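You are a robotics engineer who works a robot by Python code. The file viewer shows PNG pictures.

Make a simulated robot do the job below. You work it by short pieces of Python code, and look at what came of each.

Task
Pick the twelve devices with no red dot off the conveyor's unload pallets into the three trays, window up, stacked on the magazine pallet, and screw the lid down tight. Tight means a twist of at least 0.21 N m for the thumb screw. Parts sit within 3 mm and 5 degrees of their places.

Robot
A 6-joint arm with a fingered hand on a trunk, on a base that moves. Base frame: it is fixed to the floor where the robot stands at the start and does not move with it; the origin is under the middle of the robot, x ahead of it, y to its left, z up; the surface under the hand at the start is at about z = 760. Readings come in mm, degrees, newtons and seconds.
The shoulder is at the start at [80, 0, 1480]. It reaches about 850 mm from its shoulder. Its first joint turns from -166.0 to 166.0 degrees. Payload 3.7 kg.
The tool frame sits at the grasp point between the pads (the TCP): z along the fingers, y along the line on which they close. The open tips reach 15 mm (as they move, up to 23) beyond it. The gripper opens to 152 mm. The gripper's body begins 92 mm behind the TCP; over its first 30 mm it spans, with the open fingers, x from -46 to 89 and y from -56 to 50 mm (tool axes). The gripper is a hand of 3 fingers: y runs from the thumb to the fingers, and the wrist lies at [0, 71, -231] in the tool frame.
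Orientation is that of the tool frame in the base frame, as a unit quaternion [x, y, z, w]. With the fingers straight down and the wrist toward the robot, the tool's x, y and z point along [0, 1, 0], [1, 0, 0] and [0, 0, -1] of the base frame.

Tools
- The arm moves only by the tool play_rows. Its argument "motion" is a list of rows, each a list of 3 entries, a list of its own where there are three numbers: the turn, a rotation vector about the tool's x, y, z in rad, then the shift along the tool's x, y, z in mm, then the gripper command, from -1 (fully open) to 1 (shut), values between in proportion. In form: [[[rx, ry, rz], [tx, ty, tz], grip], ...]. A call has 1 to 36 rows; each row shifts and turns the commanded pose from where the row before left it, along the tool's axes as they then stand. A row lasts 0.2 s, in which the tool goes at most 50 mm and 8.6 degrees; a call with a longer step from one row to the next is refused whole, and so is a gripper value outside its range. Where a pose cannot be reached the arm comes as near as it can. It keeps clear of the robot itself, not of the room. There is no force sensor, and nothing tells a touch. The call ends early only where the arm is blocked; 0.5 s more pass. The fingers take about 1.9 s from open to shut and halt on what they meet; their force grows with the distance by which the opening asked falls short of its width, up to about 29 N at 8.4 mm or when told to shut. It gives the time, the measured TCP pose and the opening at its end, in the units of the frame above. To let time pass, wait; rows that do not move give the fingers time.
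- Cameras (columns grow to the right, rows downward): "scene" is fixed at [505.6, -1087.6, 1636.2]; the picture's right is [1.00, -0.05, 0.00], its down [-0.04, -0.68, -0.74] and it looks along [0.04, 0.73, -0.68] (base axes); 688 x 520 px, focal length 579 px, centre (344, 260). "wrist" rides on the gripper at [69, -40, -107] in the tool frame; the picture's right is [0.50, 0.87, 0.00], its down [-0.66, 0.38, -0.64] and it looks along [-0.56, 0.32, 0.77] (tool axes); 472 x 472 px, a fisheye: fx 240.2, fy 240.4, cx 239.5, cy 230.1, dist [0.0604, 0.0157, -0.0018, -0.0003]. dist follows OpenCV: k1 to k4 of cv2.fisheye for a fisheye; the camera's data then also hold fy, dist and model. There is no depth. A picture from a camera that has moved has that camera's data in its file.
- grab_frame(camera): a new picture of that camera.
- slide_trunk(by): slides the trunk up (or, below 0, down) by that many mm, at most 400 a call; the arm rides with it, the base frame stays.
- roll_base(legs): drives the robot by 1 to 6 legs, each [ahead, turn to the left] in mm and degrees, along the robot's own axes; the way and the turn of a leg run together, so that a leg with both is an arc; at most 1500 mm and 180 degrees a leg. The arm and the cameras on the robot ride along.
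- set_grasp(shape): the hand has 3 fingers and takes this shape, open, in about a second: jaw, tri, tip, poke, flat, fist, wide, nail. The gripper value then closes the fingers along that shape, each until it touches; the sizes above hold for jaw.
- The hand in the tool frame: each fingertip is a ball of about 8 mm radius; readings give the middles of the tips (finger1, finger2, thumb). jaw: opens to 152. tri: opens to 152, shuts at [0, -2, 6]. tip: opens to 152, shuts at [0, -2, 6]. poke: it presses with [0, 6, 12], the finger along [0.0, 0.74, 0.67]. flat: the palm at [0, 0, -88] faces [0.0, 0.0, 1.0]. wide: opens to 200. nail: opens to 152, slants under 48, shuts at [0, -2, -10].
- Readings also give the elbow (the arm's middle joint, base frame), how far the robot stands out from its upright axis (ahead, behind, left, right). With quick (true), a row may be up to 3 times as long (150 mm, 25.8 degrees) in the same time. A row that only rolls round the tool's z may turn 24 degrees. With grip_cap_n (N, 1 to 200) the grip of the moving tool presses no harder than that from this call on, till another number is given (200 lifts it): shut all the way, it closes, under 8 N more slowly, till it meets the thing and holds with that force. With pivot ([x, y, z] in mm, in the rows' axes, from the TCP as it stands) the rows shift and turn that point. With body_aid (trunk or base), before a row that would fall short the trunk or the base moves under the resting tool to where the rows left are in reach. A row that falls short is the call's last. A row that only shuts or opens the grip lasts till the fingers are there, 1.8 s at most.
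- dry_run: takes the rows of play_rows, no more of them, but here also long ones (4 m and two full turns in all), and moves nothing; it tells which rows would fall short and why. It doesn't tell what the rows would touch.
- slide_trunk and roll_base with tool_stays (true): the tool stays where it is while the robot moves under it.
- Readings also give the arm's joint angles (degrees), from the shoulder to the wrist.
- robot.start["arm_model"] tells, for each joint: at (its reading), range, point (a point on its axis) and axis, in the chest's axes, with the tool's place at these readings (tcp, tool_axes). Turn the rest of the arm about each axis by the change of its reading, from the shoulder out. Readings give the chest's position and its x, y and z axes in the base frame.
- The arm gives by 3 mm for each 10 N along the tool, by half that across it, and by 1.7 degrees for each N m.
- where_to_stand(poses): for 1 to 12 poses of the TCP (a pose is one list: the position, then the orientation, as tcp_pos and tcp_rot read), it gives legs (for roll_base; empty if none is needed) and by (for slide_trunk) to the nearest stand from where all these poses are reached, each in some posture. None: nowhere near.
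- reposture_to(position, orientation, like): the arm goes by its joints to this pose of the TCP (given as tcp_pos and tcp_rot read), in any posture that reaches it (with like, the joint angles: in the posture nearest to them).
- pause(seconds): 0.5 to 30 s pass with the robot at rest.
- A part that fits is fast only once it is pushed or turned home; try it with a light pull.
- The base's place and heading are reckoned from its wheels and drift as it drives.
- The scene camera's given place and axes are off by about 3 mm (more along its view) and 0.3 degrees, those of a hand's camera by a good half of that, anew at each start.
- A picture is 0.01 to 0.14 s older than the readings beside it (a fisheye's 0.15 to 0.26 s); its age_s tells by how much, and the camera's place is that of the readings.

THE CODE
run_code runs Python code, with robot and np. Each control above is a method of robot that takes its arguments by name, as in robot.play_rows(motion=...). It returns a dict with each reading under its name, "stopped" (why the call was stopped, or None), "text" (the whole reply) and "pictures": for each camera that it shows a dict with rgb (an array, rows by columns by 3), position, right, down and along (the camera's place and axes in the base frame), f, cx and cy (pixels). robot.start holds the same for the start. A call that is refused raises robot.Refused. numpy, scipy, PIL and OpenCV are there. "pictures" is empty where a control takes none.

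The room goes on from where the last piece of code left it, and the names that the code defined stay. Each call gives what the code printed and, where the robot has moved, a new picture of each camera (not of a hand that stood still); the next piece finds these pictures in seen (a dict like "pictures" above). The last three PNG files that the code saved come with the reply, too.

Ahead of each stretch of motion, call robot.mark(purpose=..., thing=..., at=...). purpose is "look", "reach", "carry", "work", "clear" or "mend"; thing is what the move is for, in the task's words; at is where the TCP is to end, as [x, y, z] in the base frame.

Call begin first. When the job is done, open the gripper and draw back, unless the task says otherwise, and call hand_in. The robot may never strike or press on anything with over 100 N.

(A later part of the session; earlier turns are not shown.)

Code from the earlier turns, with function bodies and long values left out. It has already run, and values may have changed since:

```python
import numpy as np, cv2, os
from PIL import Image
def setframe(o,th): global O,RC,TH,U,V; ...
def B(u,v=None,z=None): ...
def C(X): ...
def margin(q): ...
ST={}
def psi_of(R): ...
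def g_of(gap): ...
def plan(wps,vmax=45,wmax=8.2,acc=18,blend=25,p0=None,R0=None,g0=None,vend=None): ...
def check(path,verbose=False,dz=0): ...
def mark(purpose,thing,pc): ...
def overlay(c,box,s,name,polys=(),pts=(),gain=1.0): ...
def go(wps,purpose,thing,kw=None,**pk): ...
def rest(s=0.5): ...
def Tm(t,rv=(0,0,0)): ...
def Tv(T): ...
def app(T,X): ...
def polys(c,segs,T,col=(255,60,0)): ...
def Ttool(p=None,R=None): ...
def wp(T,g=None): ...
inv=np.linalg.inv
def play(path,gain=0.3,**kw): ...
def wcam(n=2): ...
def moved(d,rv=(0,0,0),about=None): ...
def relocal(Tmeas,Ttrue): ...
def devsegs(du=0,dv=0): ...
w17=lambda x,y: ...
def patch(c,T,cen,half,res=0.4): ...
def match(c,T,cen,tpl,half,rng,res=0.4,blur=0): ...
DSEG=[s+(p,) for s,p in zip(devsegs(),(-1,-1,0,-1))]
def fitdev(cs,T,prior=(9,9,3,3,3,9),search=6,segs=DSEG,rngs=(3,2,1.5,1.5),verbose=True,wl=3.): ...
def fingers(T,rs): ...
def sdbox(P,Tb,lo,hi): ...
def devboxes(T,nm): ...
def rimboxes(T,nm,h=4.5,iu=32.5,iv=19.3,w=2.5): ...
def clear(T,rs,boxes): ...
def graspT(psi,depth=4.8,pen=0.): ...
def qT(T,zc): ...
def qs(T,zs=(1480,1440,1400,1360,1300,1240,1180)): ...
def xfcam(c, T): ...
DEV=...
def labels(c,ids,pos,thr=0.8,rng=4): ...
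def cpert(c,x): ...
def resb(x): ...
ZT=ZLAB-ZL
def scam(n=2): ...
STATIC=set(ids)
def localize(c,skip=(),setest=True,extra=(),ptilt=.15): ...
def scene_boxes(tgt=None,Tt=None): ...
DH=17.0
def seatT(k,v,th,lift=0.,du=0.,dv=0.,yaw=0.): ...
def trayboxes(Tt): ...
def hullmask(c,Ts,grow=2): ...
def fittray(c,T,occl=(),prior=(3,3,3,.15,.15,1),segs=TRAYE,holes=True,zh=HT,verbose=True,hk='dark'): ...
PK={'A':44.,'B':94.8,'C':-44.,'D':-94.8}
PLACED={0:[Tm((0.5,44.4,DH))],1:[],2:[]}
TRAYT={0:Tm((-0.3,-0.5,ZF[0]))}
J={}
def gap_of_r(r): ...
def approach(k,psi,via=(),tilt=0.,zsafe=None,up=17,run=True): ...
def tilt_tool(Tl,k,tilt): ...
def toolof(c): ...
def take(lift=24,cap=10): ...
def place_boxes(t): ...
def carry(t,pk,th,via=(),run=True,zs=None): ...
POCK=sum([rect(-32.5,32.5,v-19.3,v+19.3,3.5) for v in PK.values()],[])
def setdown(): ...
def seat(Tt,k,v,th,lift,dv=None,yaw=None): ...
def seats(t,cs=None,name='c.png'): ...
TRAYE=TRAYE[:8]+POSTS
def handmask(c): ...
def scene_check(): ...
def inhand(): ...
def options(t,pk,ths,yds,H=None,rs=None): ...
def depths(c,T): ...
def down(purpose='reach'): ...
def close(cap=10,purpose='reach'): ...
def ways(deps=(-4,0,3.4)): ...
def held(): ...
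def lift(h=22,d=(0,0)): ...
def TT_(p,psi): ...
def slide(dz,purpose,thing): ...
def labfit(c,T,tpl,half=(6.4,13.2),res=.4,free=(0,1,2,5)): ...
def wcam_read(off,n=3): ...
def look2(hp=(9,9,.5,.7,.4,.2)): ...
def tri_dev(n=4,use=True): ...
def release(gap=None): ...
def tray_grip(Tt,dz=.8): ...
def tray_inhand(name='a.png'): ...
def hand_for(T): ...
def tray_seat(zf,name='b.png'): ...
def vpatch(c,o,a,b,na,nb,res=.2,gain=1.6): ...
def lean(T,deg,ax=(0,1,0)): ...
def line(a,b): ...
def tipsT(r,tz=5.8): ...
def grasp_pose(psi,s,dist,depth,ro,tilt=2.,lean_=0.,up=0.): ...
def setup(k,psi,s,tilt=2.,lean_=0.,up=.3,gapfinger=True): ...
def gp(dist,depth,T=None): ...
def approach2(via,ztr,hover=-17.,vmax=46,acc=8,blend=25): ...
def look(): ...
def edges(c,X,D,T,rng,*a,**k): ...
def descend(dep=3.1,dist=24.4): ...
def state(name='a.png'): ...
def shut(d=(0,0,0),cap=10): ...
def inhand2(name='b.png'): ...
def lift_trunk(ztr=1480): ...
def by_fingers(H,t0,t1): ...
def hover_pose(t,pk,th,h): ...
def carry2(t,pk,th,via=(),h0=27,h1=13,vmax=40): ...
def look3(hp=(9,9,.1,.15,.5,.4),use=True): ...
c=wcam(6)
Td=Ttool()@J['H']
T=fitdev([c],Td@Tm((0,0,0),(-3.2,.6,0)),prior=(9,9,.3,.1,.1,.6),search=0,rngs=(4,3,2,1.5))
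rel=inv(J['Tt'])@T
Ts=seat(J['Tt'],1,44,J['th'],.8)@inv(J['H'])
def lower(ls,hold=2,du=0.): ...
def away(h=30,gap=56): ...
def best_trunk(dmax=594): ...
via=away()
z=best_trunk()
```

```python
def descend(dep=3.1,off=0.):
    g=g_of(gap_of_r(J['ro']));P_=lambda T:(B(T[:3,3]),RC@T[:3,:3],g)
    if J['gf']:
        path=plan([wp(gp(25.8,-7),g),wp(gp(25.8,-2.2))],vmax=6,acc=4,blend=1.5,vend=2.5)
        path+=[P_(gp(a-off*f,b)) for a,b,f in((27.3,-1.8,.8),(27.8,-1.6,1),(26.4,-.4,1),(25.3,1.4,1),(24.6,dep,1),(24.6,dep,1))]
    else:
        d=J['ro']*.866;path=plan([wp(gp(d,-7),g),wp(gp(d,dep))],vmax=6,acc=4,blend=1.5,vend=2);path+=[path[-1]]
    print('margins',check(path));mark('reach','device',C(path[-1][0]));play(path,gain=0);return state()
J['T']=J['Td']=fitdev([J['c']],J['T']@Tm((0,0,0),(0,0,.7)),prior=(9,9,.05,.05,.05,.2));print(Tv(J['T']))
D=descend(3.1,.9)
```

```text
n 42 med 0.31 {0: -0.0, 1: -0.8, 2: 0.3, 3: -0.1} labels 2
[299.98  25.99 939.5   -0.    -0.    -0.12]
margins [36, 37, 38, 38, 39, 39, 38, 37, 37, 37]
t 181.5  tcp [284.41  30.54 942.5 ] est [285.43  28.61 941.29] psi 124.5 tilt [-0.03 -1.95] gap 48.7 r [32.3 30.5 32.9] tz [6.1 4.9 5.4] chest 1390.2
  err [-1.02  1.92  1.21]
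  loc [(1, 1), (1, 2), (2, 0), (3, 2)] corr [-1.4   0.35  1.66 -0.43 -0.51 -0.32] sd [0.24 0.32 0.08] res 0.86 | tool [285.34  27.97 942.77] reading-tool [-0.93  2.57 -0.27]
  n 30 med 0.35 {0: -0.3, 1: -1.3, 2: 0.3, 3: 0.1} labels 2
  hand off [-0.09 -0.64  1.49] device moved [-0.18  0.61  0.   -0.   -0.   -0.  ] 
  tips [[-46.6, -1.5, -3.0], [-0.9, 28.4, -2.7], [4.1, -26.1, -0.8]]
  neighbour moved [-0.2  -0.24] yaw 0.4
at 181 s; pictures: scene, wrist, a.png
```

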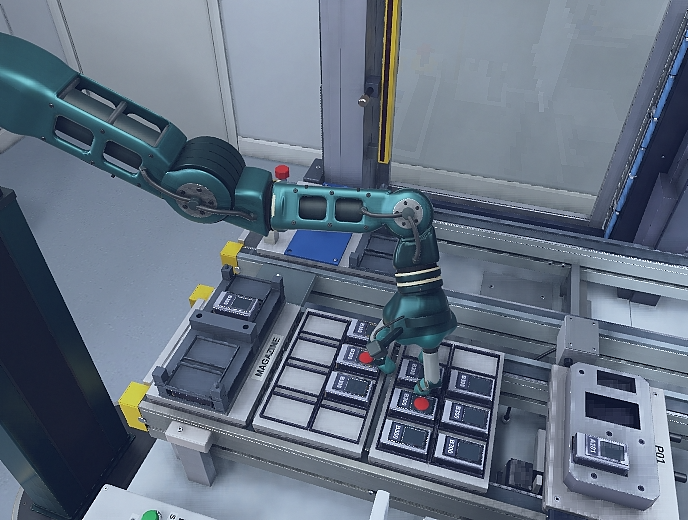

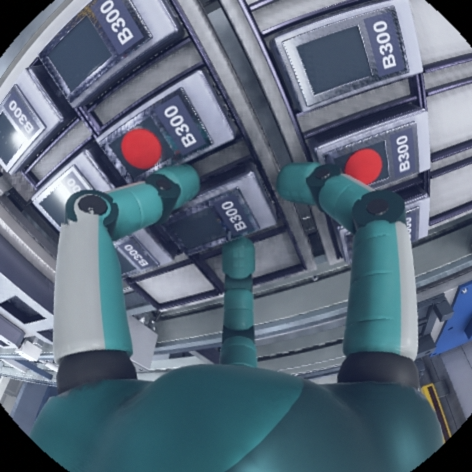

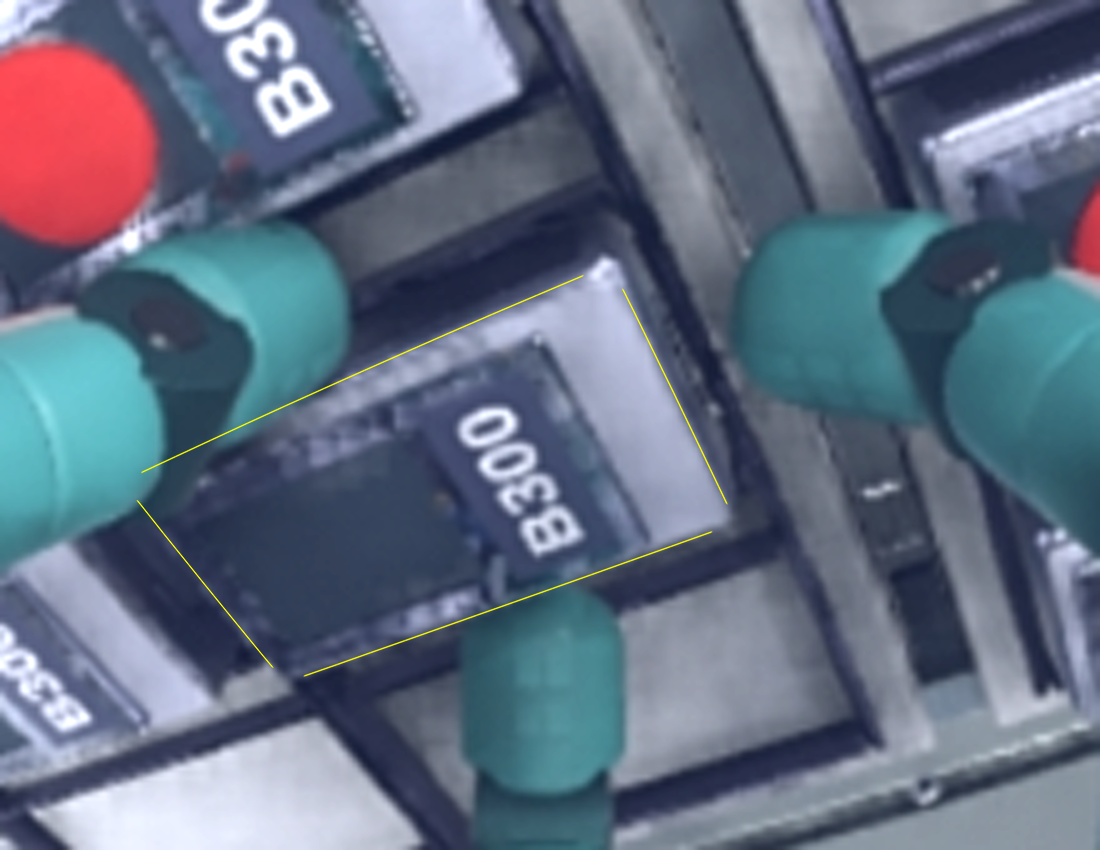

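```python
J['T']=Tm((299.9,27.0,ZT));J['tilt']=1.
def row_(dist,dep,ro):
    J['ro']=ro;T=gp(dist,dep);return (B(T[:3,3]),RC@T[:3,:3],g_of(gap_of_r(ro)))
path=[row_(26.6,.3,31.7),row_(28.4,0,31.7),row_(28.7,0,31.7),row_(26.4,.8,30.),row_(25.7,2.2,30.),row_(25.6,3.,30.),row_(25.6,3.,30.)]
print(check(path));mark('mend','device',C(path[-1][0]));play(path,gain=0);D=state()
```

```text
[39, 39, 39, 39, 39, 38, 38]
t 183.3  tcp [284.45  29.27 940.9 ] est [285.35  26.22 941.87] psi 124.5 tilt [-0.04 -0.92] gap 44.5 r [31.  30.3 31. ] tz [6.  5.  5.9] chest 1390.2
  err [-0.9   3.05 -0.97]
  loc [(1, 1), (1, 2), (2, 0), (3, 2)] corr [-1.5   1.27  1.47 -0.48 -0.1  -0.32] sd [0.23 0.34 0.09] res 0.89 | tool [284.4   26.41 942.83] reading-tool [ 0.05  2.87 -1.93]
  n 33 med 0.48 {0: -0.4, 1: -1.2, 2: 0.1, 3: 0.1} labels 2
  hand off [-0.95  0.18  0.96] device moved [-0.54  0.51  0.   -0.   -0.01 -0.1 ] 
  tips [[-45.8, -3.9, -2.6], [-1.7, 26.0, -2.4], [2.3, -27.1, -1.9]]
  neighbour moved [-0.29 -0.24] yaw 0.6
at 183 s; pictures: scene, wrist, a.png
```

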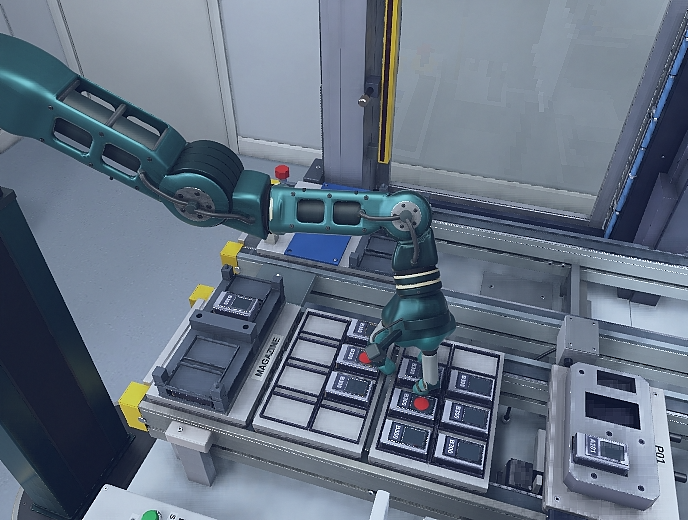

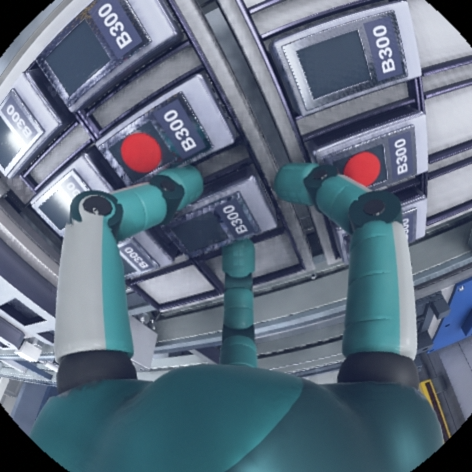

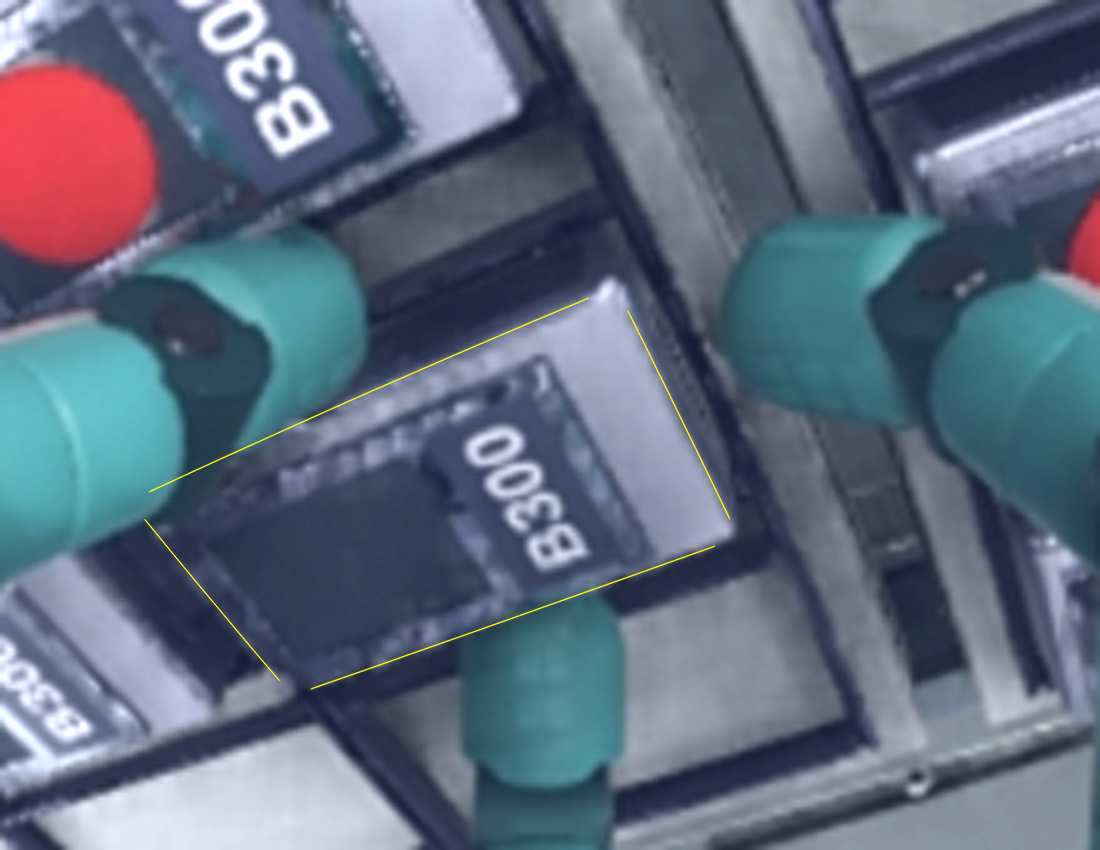

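```python
D=shut((0,0,0))
```

```text
t 184.2  tcp [284.41  29.37 940.6 ] est [285.35  26.22 941.87] psi 124.5 tilt [-0.04 -0.92] gap 38.6 r [24.5 28.9 27. ] tz [4.4 5.4 6.1] chest 1390.3
  err [-0.93  3.14 -1.27]
  loc [(1, 1), (1, 2), (2, 0), (3, 2)] corr [-1.48  1.12  1.02 -0.49 -0.11 -0.31] sd [0.23 0.34 0.09] res 0.86 | tool [284.44  26.25 942.38] reading-tool [-0.03  3.12 -1.78]
  n 25 med 0.25 {0: -0.4, 1: -1.3, 2: 0.2, 3: -0.1} labels 2
  hand off [-0.9   0.03  0.51] device moved [-0.89  1.06  0.01 -0.   -0.01 -0.02] 
  tips [[-39.0, -3.2, -1.5], [-1.1, 23.6, -3.2], [0.7, -24.2, -2.6]]
  neighbour moved [-0.28 -0.22] yaw 0.6
at 184 s; pictures: scene, wrist, a.png
```

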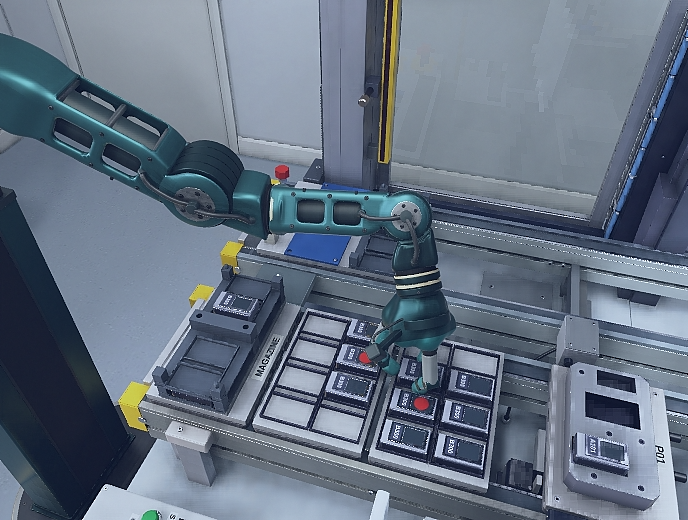

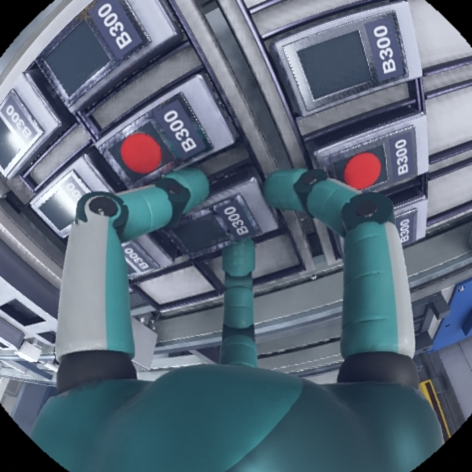

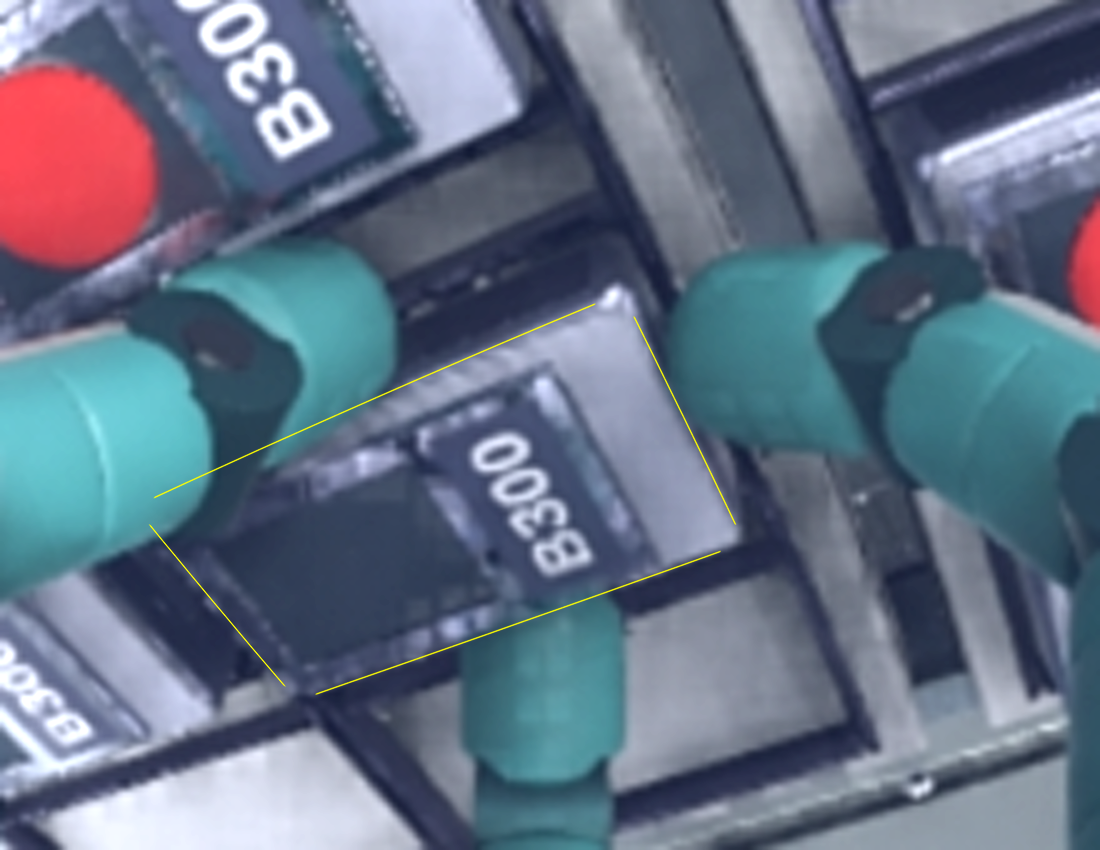

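```python
def inhand2(name='b.png'):
    t1=np.array(ST['r']['fingertips']);H1=by_fingers(J['H'],J['tips'],t1);J['tips']=t1
    c=wcam(4);T=fitdev([c],Ttool()@H1,prior=(9,9,.3,1,1,1),verbose=False);T=fitdev([c],T,prior=(9,9,.2,.6,.6,1),search=0);H=inv(Ttool())@T
    d=Tv(inv(H1)@H);print('  change in hand',d,'\n  tips in device frame',app(inv(H),t1).round(1).tolist(),'device tilt',Tv(T)[3:])
    a=overlay(J['cb'],(130,110,350,290),3.2,None,gain=1.3);b=overlay(c,(130,110,350,290),3.2,None,polys(c,DSEG,T,(255,255,0)),gain=1.3);Image.fromarray(np.hstack([a,b])).save(name)
    J['H']=H;J['ch']=c;return d
def lift_trunk(ztr=1480):
    k=J['k'];nb=(k[0],k[1]+J['s']);STATIC.discard(k);J['tips']=np.array(ST['r']['fingertips'])
    if nb in STATIC and np.abs(Tv(J['nbT'])[:2]-DEV[nb]).max()>.6:DEV[nb]=app(J['nbT'],(-12.4,0,0))[:2]+[12.4,0]
    slide(min(ztr-ST['cp'][2],ST['r']['trunk travel left (down, up)'][1]),'carry','device');rest();return inhand2()
d=lift_trunk()
J.update(yaw=0,dv=0);options(1,'B',(2,3.5,5),[(0,0)])
for th in(2,3.5,5):print(th,[round(margin(qT(hover_pose(1,'B',th,h),1480)[0]),1) for h in(2,12,25,40)])
```

```text
t 185.9  tcp [ 283.47   30.19 1030.9 ] est [ 285.35   26.22 1029.27] psi 124.5 tilt [-0.14 -0.98] gap 38.6 r [23.8 28.1 27. ] tz [5.2 5.9 6.1] chest 1477.7
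t 186.4  tcp [ 283.46   29.34 1030.6 ] est [ 285.35   26.22 1029.27] psi 124.5 tilt [-0.14 -0.98] gap 38.6 r [23.8 28.1 27. ] tz [5.2 5.9 6.1] chest 1477.7
  n 21 med 0.38 {0: -0.3, 2: -0.1, 3: 0.0} labels 2
  change in hand [ 0.94 -0.02  0.01 -0.59  0.27 -0.1 ] 
  tips in device frame [[-38.6, -3.5, -2.3], [-2.8, 23.5, -2.9], [0.5, -24.1, -2.9]] device tilt [-0.7   0.37  0.19]
  th 2 yaw 0 dv 0 [{'post': 1.3, 'rim': 3.6}, {'rim': 2.5}, {'rim': 4.3, 'nb': -0.6, 'nbcap': 0.6}] open [{'post': 1.7}, {'rim': 2.7}, {'nb': -2.0, 'nbcap': -0.7}]
  th 3.5 yaw 0 dv 0 [{'post': 0.9, 'rim': 4.2}, {'rim': 2.4}, {'nb': 0.5, 'nbcap': 1.7}] open [{'post': 1.3}, {'rim': 2.6}, {'nb': -0.9, 'nbcap': 0.4}]
  th 5 yaw 0 dv 0 [{'post': 0.3, 'pin': 4.2}, {'rim': 2.3}, {'nb': 1.5, 'nbcap': 2.8}] open [{'post': 0.7}, {'rim': 2.5}, {'nb': 0.0, 'nbcap': 1.5}]
2 [np.float64(6.0), np.float64(4.4), np.float64(2.4), np.float64(0.2)]
3.5 [np.float64(5.3), np.float64(3.8), np.float64(1.9), np.float64(-0.3)]
5 [np.float64(4.7), np.float64(3.2), np.float64(1.4), np.float64(-0.7)]
at 186 s; pictures: scene, wrist, b.png
```

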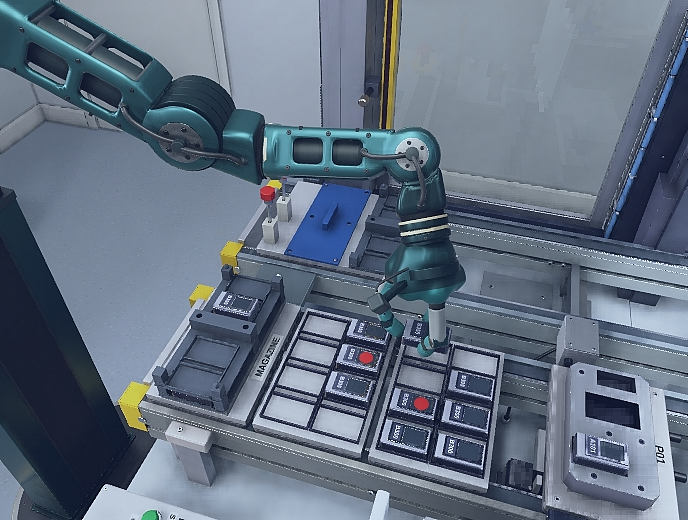

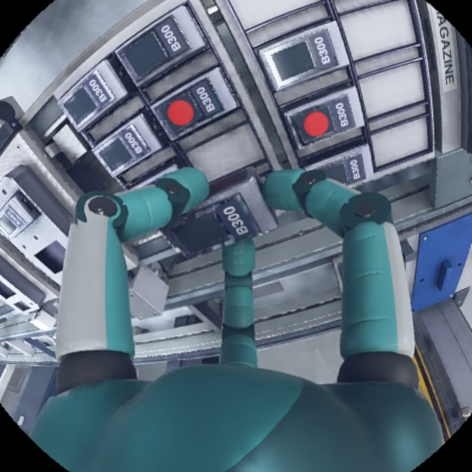

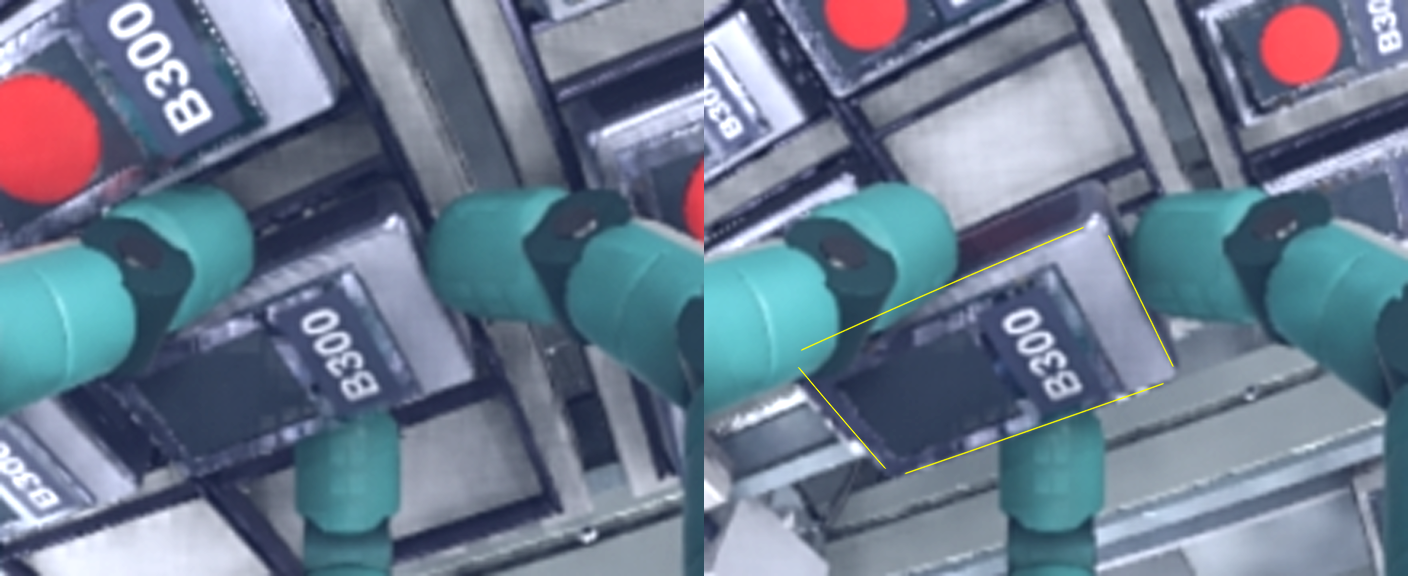

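```python
def carry2(t,pk,th,via=(),h0=27,h1=13,vmax=40,du=1.):
    J.update(t=t,v=PK[pk],th=th,purpose='carry')
    hi=Tm((du,0,0))@seat(TRAYT[t],t,PK[pk],th,h0)@inv(J['H']);pre=seat(TRAYT[t],t,PK[pk],th,h1)@inv(J['H'])
    go(list(via)+[wp(hi),wp(pre)],'carry','device',vmax=vmax,acc=9,blend=18,vend=4,kw=dict(gain=0));rest();look3()
c=localize(wcam(3))
carry2(1,'B',3.5,h0=28,h1=14)
```

```text
loc [(1, 1), (1, 2), (1, 3), (2, 0), (2, 1), (3, 0), (3, 1)] corr [-1.09  0.98  2.74 -0.07  0.07 -0.28] sd [0.45 0.46 0.18] res 0.75 | tool [ 284.45   26.91 1031.88] reading-tool [-0.99  2.43 -1.28]
margins [36, 32, 28, 24, 19, 16, 12, 9, 6, 3, 2, 3, 3]
t 189.6  tcp [-14.57  92.09 996.9 ] est [-14.91  93.26 997.67] psi 124.9 tilt [ 0.31 -3.84] gap 39.4 r [23.8 28.1 27. ] tz [5.2 5.9 6.1] chest 1477.7
  err [ 0.34 -1.17 -0.77]
t 190.1  tcp [-14.57  92.09 996.9 ] est [-14.91  93.26 997.67] psi 124.9 tilt [ 0.31 -3.84] gap 39.6 r [23.8 28.1 27. ] tz [5.2 5.9 6.1] chest 1477.7
  n 21 med 0.52 {0: -0.8, 1: 1.0, 2: 0.1, 3: 0.3} labels 2
  tray n 120 med 0.12 {1: 0.0, 2: -0.1, 3: -0.4, 4: 0.1, 5: -0.1, 6: -0.1, 7: 0.6} holes [array([0.1, 0.1]), array([-0.1,  0.1])] -> [ -1.6    0.75 961.76   1.86  -0.58  -0.32]
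  start [ -1.     1.78 960.92   0.04  -0.09  -0.51] change in hand [ 0.03 -0.2  -0.01  0.01 -0.05  0.18] 
  device in tray [ 1.33 94.95 29.71 -5.35  0.53  0.51] seat [ 0.   95.87 18.05 -3.5   0.    0.  ]
  bottom corners [[-29.7, -19.4, 14.7], [-30.0, 16.0, 11.4], [32.3, -18.9, 14.1], [32.0, 16.5, 10.8]]
  tips in tray [[-37.3, 91.2, 28.1], [-1.7, 118.3, 24.6], [1.9, 70.9, 29.1]]
  scene check 0.4884449 [2.8 5.2 0. ]
  scene score 0.49 [2.79 5.2 ] along ray 3.57 left [-1.64  2.52]
  seated 44.1 (np.float32(0.8131837), array([-1.13,  0.37,  0.  ]))
at 190 s; pictures: scene, wrist, c.png
```

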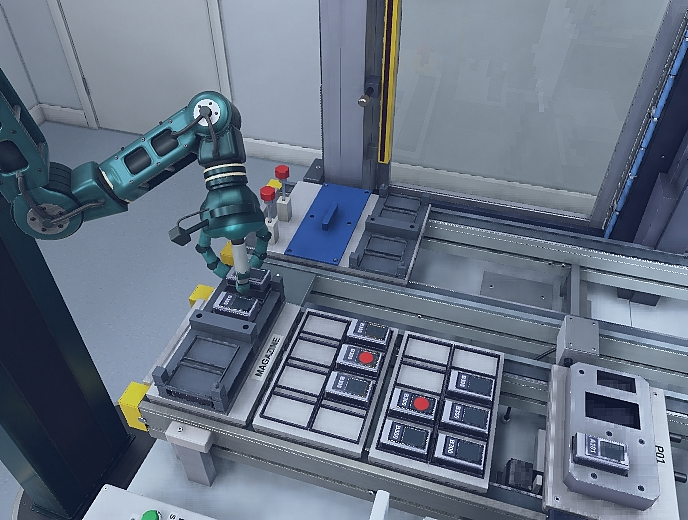

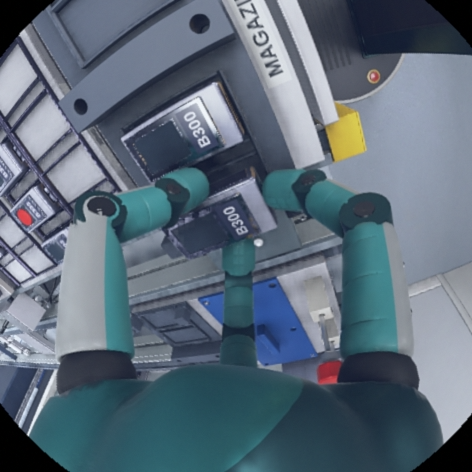

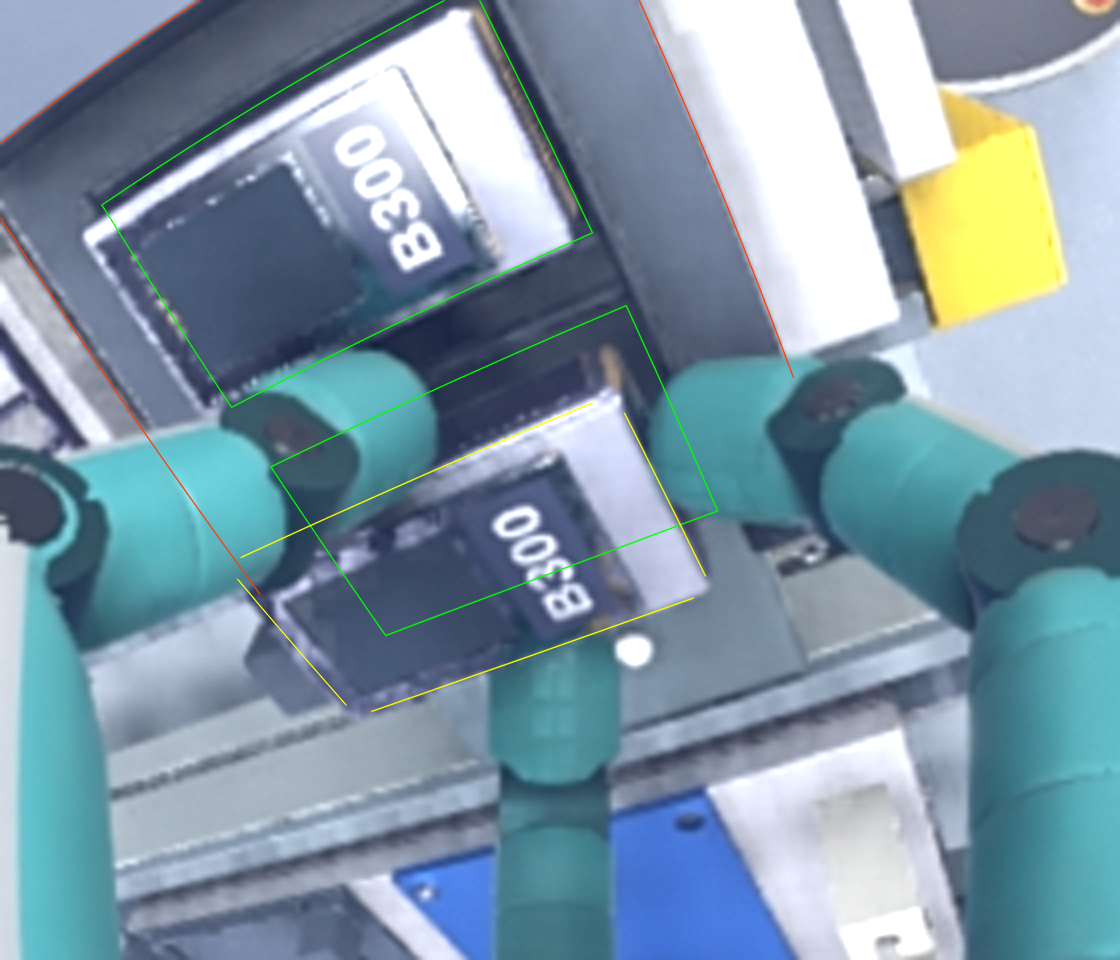

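```python
def look2(hp=(9,9,.5,.7,.4,.2)):
    """device and tray in one wrist picture; the tray fit starts from the robot's own reading"""
    t=J['t'];c=wcam(4);Td=fitdev([c],Ttool()@J['H'],prior=hp,search=0)
    e=RC.T@(ST['pm']-ST['p']);dR=RC.T@ST['R']@ST['Rm'].T@RC;a=C(ST['p']);F=np.eye(4);F[:3,:3]=dR
    T0=Tm(a)@F@Tm(-a)@Tm(-(e-np.array([.2,1.7,-2.3])))@TRAYT[t]
    Tt=fittray(c,T0,[Td]+[T0@T for T in PLACED[t]],prior=(2,2,2,.03,.03,.3));rel=inv(Tt)@Td
    print('  start',Tv(T0),'change in hand',Tv(inv(J['H'])@inv(Ttool())@Td),'\n  device in tray',Tv(rel),'seat',Tv(seat(np.eye(4),t,J['v'],J['th'],0)))
    J['H']=inv(Ttool())@Td;J['Tt']=Tt;J['rel']=rel;J['cl']=c
    print('  bottom corners',(app(rel,np.array([[a*31,b*17.8,-17] for a in(-1,1) for b in(-1,1)]))-[0,J['v'],0]).round(1).tolist())
    print('  tips in tray',app(inv(J['Tt'])@Ttool(),np.array(ST['r']['fingertips'])).round(1).tolist())
    overlay(c,(40,0,400,320),3.2,'c.png',polys(c,TRAYE,Tt)+polys(c,POCK,Tt,(0,255,0))+polys(c,DSEG,Td,(255,255,0)),gain=1.4)
look3(use=False)
```

```text
n 22 med 0.49 {0: -0.8, 1: 0.9, 2: -0.1, 3: 0.4} labels 2
  tray n 122 med 0.22 {1: 0.1, 2: -0.1, 3: 0.0, 4: 0.2, 5: -0.2, 6: 0.1, 7: 0.0} holes [array([-0. ,  0.1]), array([ 0.5, -0.2])] -> [ -1.74  -0.01 961.36   0.04  -0.09  -0.38]
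  start [ -1.     1.78 960.92   0.04  -0.09  -0.51] change in hand [ 0.02  0.08  0.01  0.01 -0.06  0.16] 
  device in tray [ 1.12 94.79 33.12 -3.52 -0.02  0.72] seat [ 0.   95.87 18.05 -3.5   0.    0.  ]
  bottom corners [[-29.6, -19.2, 17.2], [-30.1, 16.3, 15.1], [32.4, -18.4, 17.3], [31.9, 17.1, 15.1]]
  tips in tray [[-37.5, 91.0, 31.1], [-1.9, 118.2, 28.7], [1.8, 70.7, 31.7]]
  scene score 0.49 [4.87 2.88] along ray 6.51 left [-1.18  2.02]
  seated 44.1 (np.float32(0.82180786), array([-0.72,  0.62,  0.  ]))
at 190 s; pictures: c.png
```

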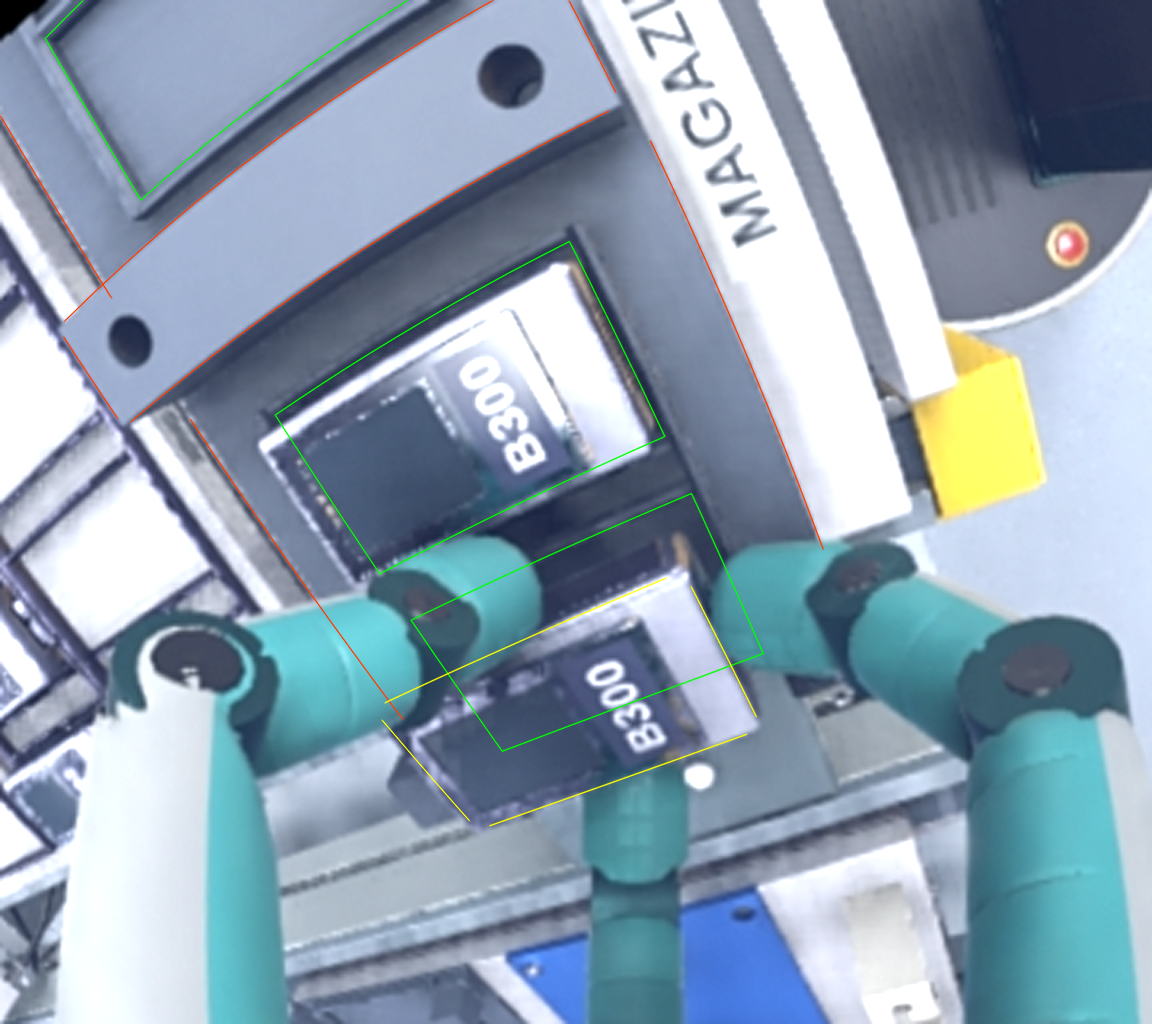

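```python
J.update(dv=.2,yaw=.4);d=lower((10,1.4))
```

```text
margins [3, 4, 4, 5, 5, 5, 5]
t 192.0  tcp [-16.87  94.02 982.2 ] est [-16.02  94.64 984.  ] psi 124.4 tilt [ 0.3  -3.84] gap 39.7 r [23.8 28.1 27. ] tz [5.2 5.9 6.1] chest 1477.7
  err [-0.86 -0.62 -1.8 ]
  n 20 med 0.44 {0: -0.8, 1: 1.0, 2: 0.1, 3: 0.4} labels 2
  tray n 111 med 0.25 {1: -0.0, 2: 0.4, 3: 0.4, 4: 0.1, 5: -0.1, 6: 0.4, 7: -0.9} holes [array([ 0.1, -0.1]), array([ 0.8, -0.6])] -> [ -0.51  -0.19 960.99   0.07  -0.07  -0.22]
  start [  0.39   1.24 961.91   0.07  -0.07  -0.36] change in hand [ 0.01 -0.11 -0.01  0.02 -0.    0.04] 
  device in tray [-0.97 96.15 19.79 -3.5  -0.03  0.28] seat [-0.01 96.07 18.05 -3.5  -0.01  0.4 ]
  bottom corners [[-31.9, -17.6, 3.9], [-32.1, 17.9, 1.7], [30.1, -17.3, 3.9], [29.9, 18.2, 1.8]]
  tips in tray [[-39.6, 92.8, 17.7], [-3.8, 119.7, 15.4], [-0.6, 72.2, 18.4]]
  scene score 0.50 [5.2  1.31] along ray 6.91 left [-0.8  1.4]
  seated 44.1 (np.float32(0.9107447), array([-0.65,  0.78,  0.  ]))
  off seat [-0.97  0.08  1.74  0.   -0.02 -0.12]
at 192 s; pictures: scene, wrist, c.png
```

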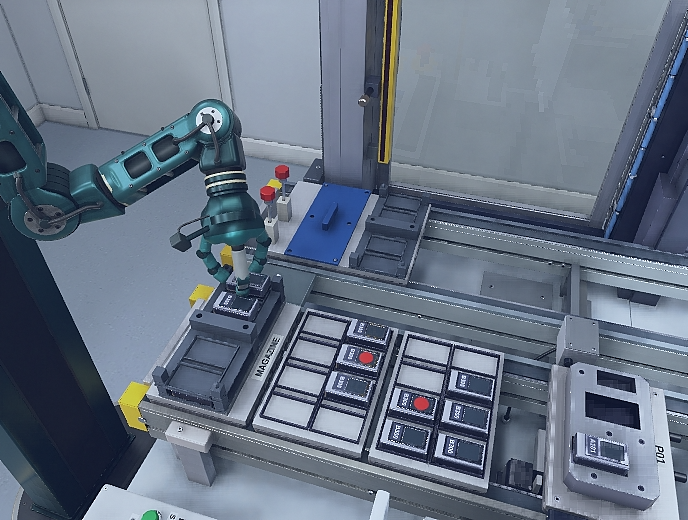

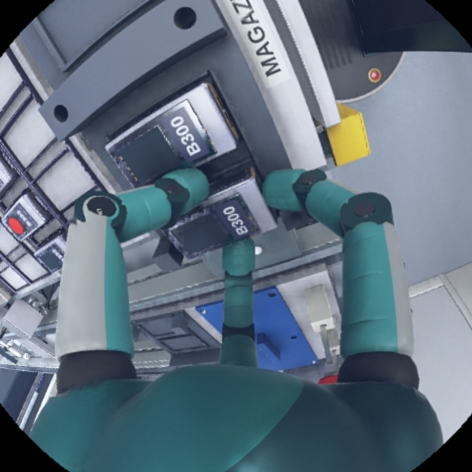

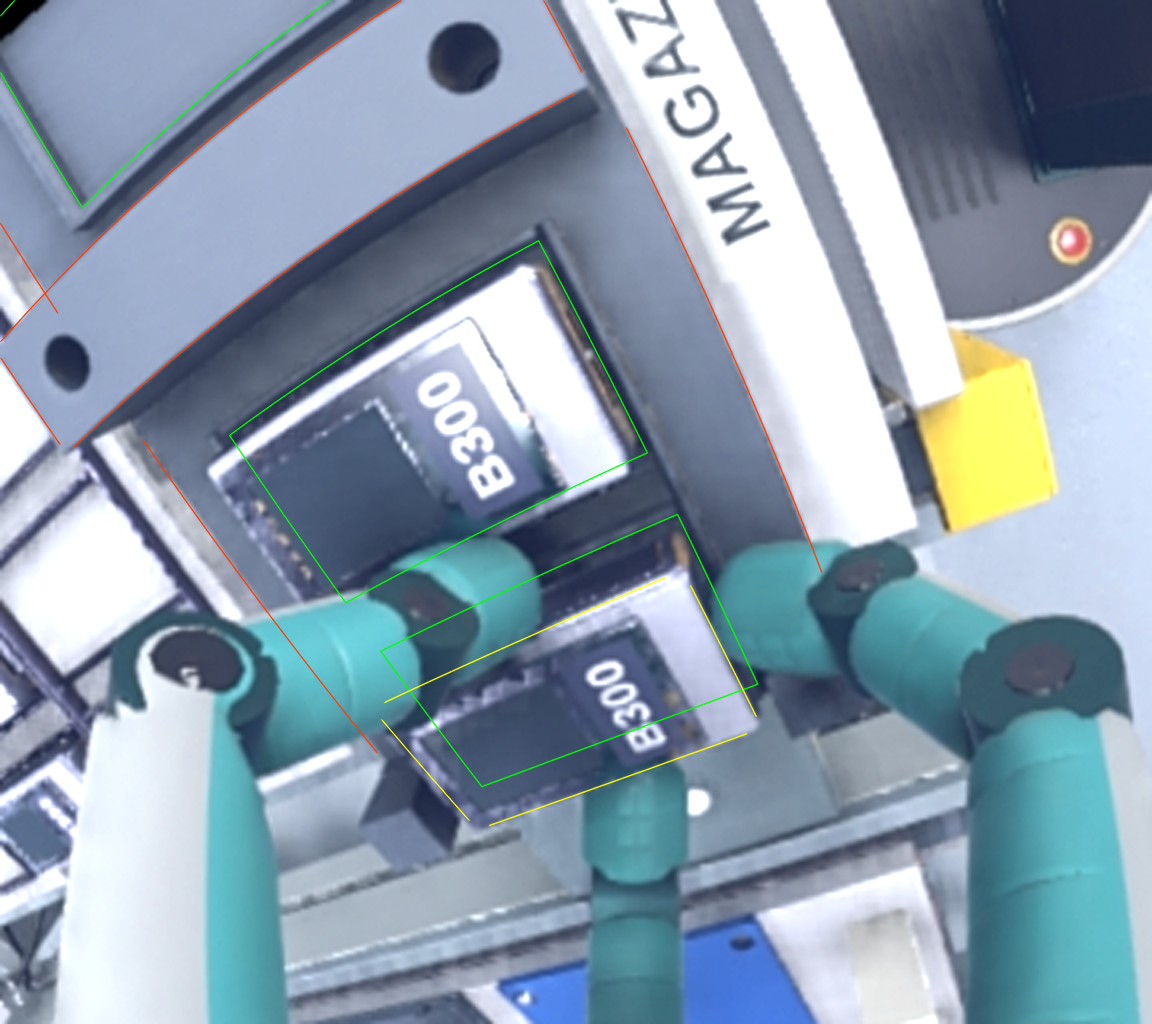

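```python
sh=release(48)
```

```text
t 193.1  tcp [-16.79  94.37 982.4 ] est [-16.02  94.64 984.  ] psi 124.5 tilt [ 0.3  -3.84] gap 48.1 r [28.2 31.5 31.5] tz [4.3 6.  4.3] chest 1477.7
  free radius 32.0 short by [3.8 0.5 0.5]
  n 34 med 0.32 {0: -0.3, 1: -0.3, 2: 0.5, 3: 0.1} labels 2
  if flat [-0.1  95.32 17.   -0.   -0.   -0.46]
  scene check 0.40928277 [3.66 5.2  0.  ]
at 193 s; pictures: scene, wrist, c.png
```

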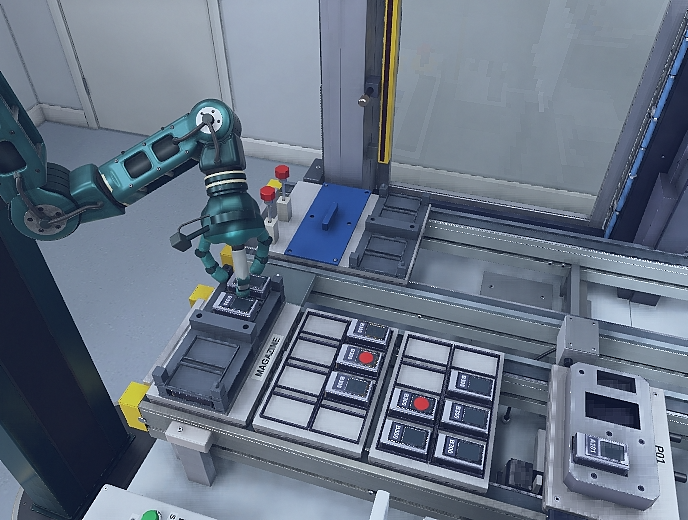

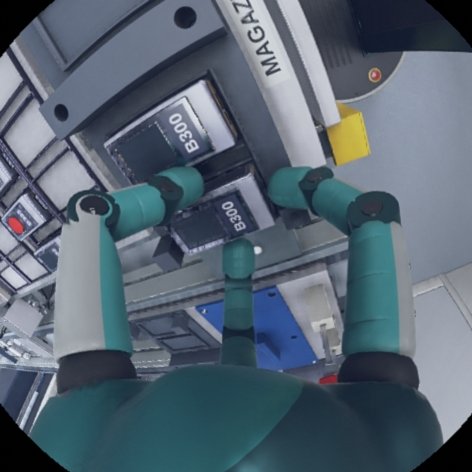

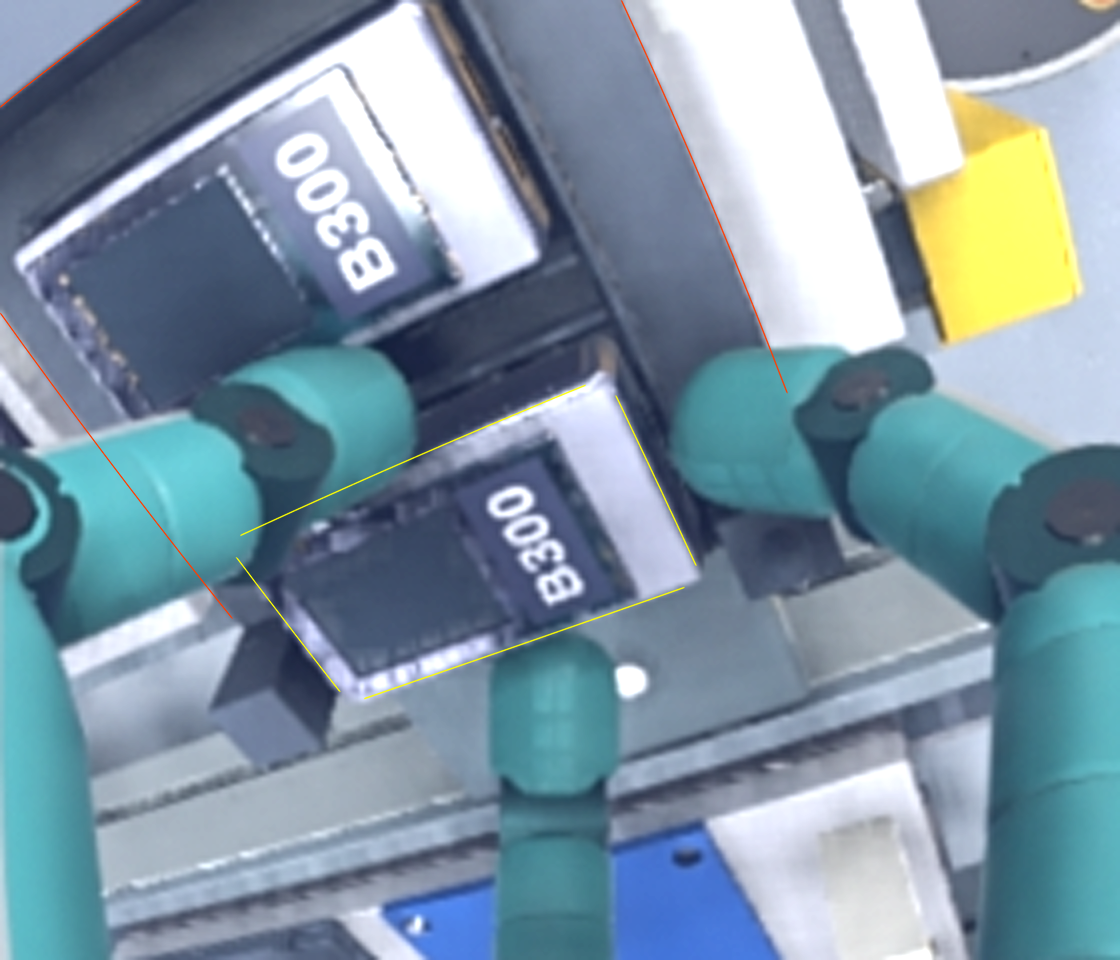

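```python
PLACED[1].append(Tm((-.1,95.,DH)))
def descend(dep=2.8,off=0.):
    g=g_of(gap_of_r(J['ro']));b=-J['s']*1.0
    d0=26.1+b if J['gf'] else J['ro']*.866+b;d1=24.8+b-off if J['gf'] else d0
    path=plan([wp(gp(d0,-7),g),wp(gp(d0,-1.2)),wp(gp(d1,dep))],vmax=6,acc=4,blend=1.,vend=1.5);path+=[path[-1]]
    print('margins',check(path));mark('reach','device',C(path[-1][0]));play(path,gain=0);return state()
via=away(28);setup((1,3),120,-1,tilt=.5);J['ro']=31.1;print(best_trunk())
approach2(via,ST['cp'][2])
seats(1)
```

```text
1480
margins [4, 3, 4, 7, 10, 15, 19, 23, 26, 28, 28]
t 195.7  tcp [189.3   84.56 960.6 ] est [190.11  82.51 962.06] psi 120.8 tilt [-0.01 -0.51] gap 49.5 r [31.7 31.5 31.5] tz [5.6 6.  5.3] chest 1477.7
  err [-0.81  2.06 -1.46]
t 196.2  tcp [189.26  84.66 961.  ] est [190.11  82.51 962.06] psi 120.8 tilt [ 0.09 -0.46] gap 49.5 r [31.7 31.5 31.5] tz [5.6 6.  5.3] chest 1477.7
  loc [(1, 1), (1, 2), (1, 3), (2, 1), (3, 2)] corr [ 0.35 -0.6  -0.87  0.06 -0.23  0.46] sd [0.19 0.36 0.21] res 0.81 | tool [190.35  82.33 961.42] reading-tool [-1.09  2.33 -0.42]
  n 40 med 0.50 {0: -0.1, 1: -0.6, 2: 0.6, 3: 0.0} labels 2
  device [204.81  80.66 939.5   -0.    -0.    -1.25] map [204.71  81.22] tips [[-46.2, -0.1, 16.2], [0.4, 29.0, 15.8], [2.3, -25.4, 16.9]]
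  neighbour [204.72  27.73 939.5   -0.    -0.01   0.83] [204.9   27.01]
  pocket   44.1 scene score 0.91 off [-0.08 -2.44]
  pocket   95.0 scene score 0.91 off [-0.26 -1.06]
at 196 s; pictures: scene, wrist, a.png, c.png
```

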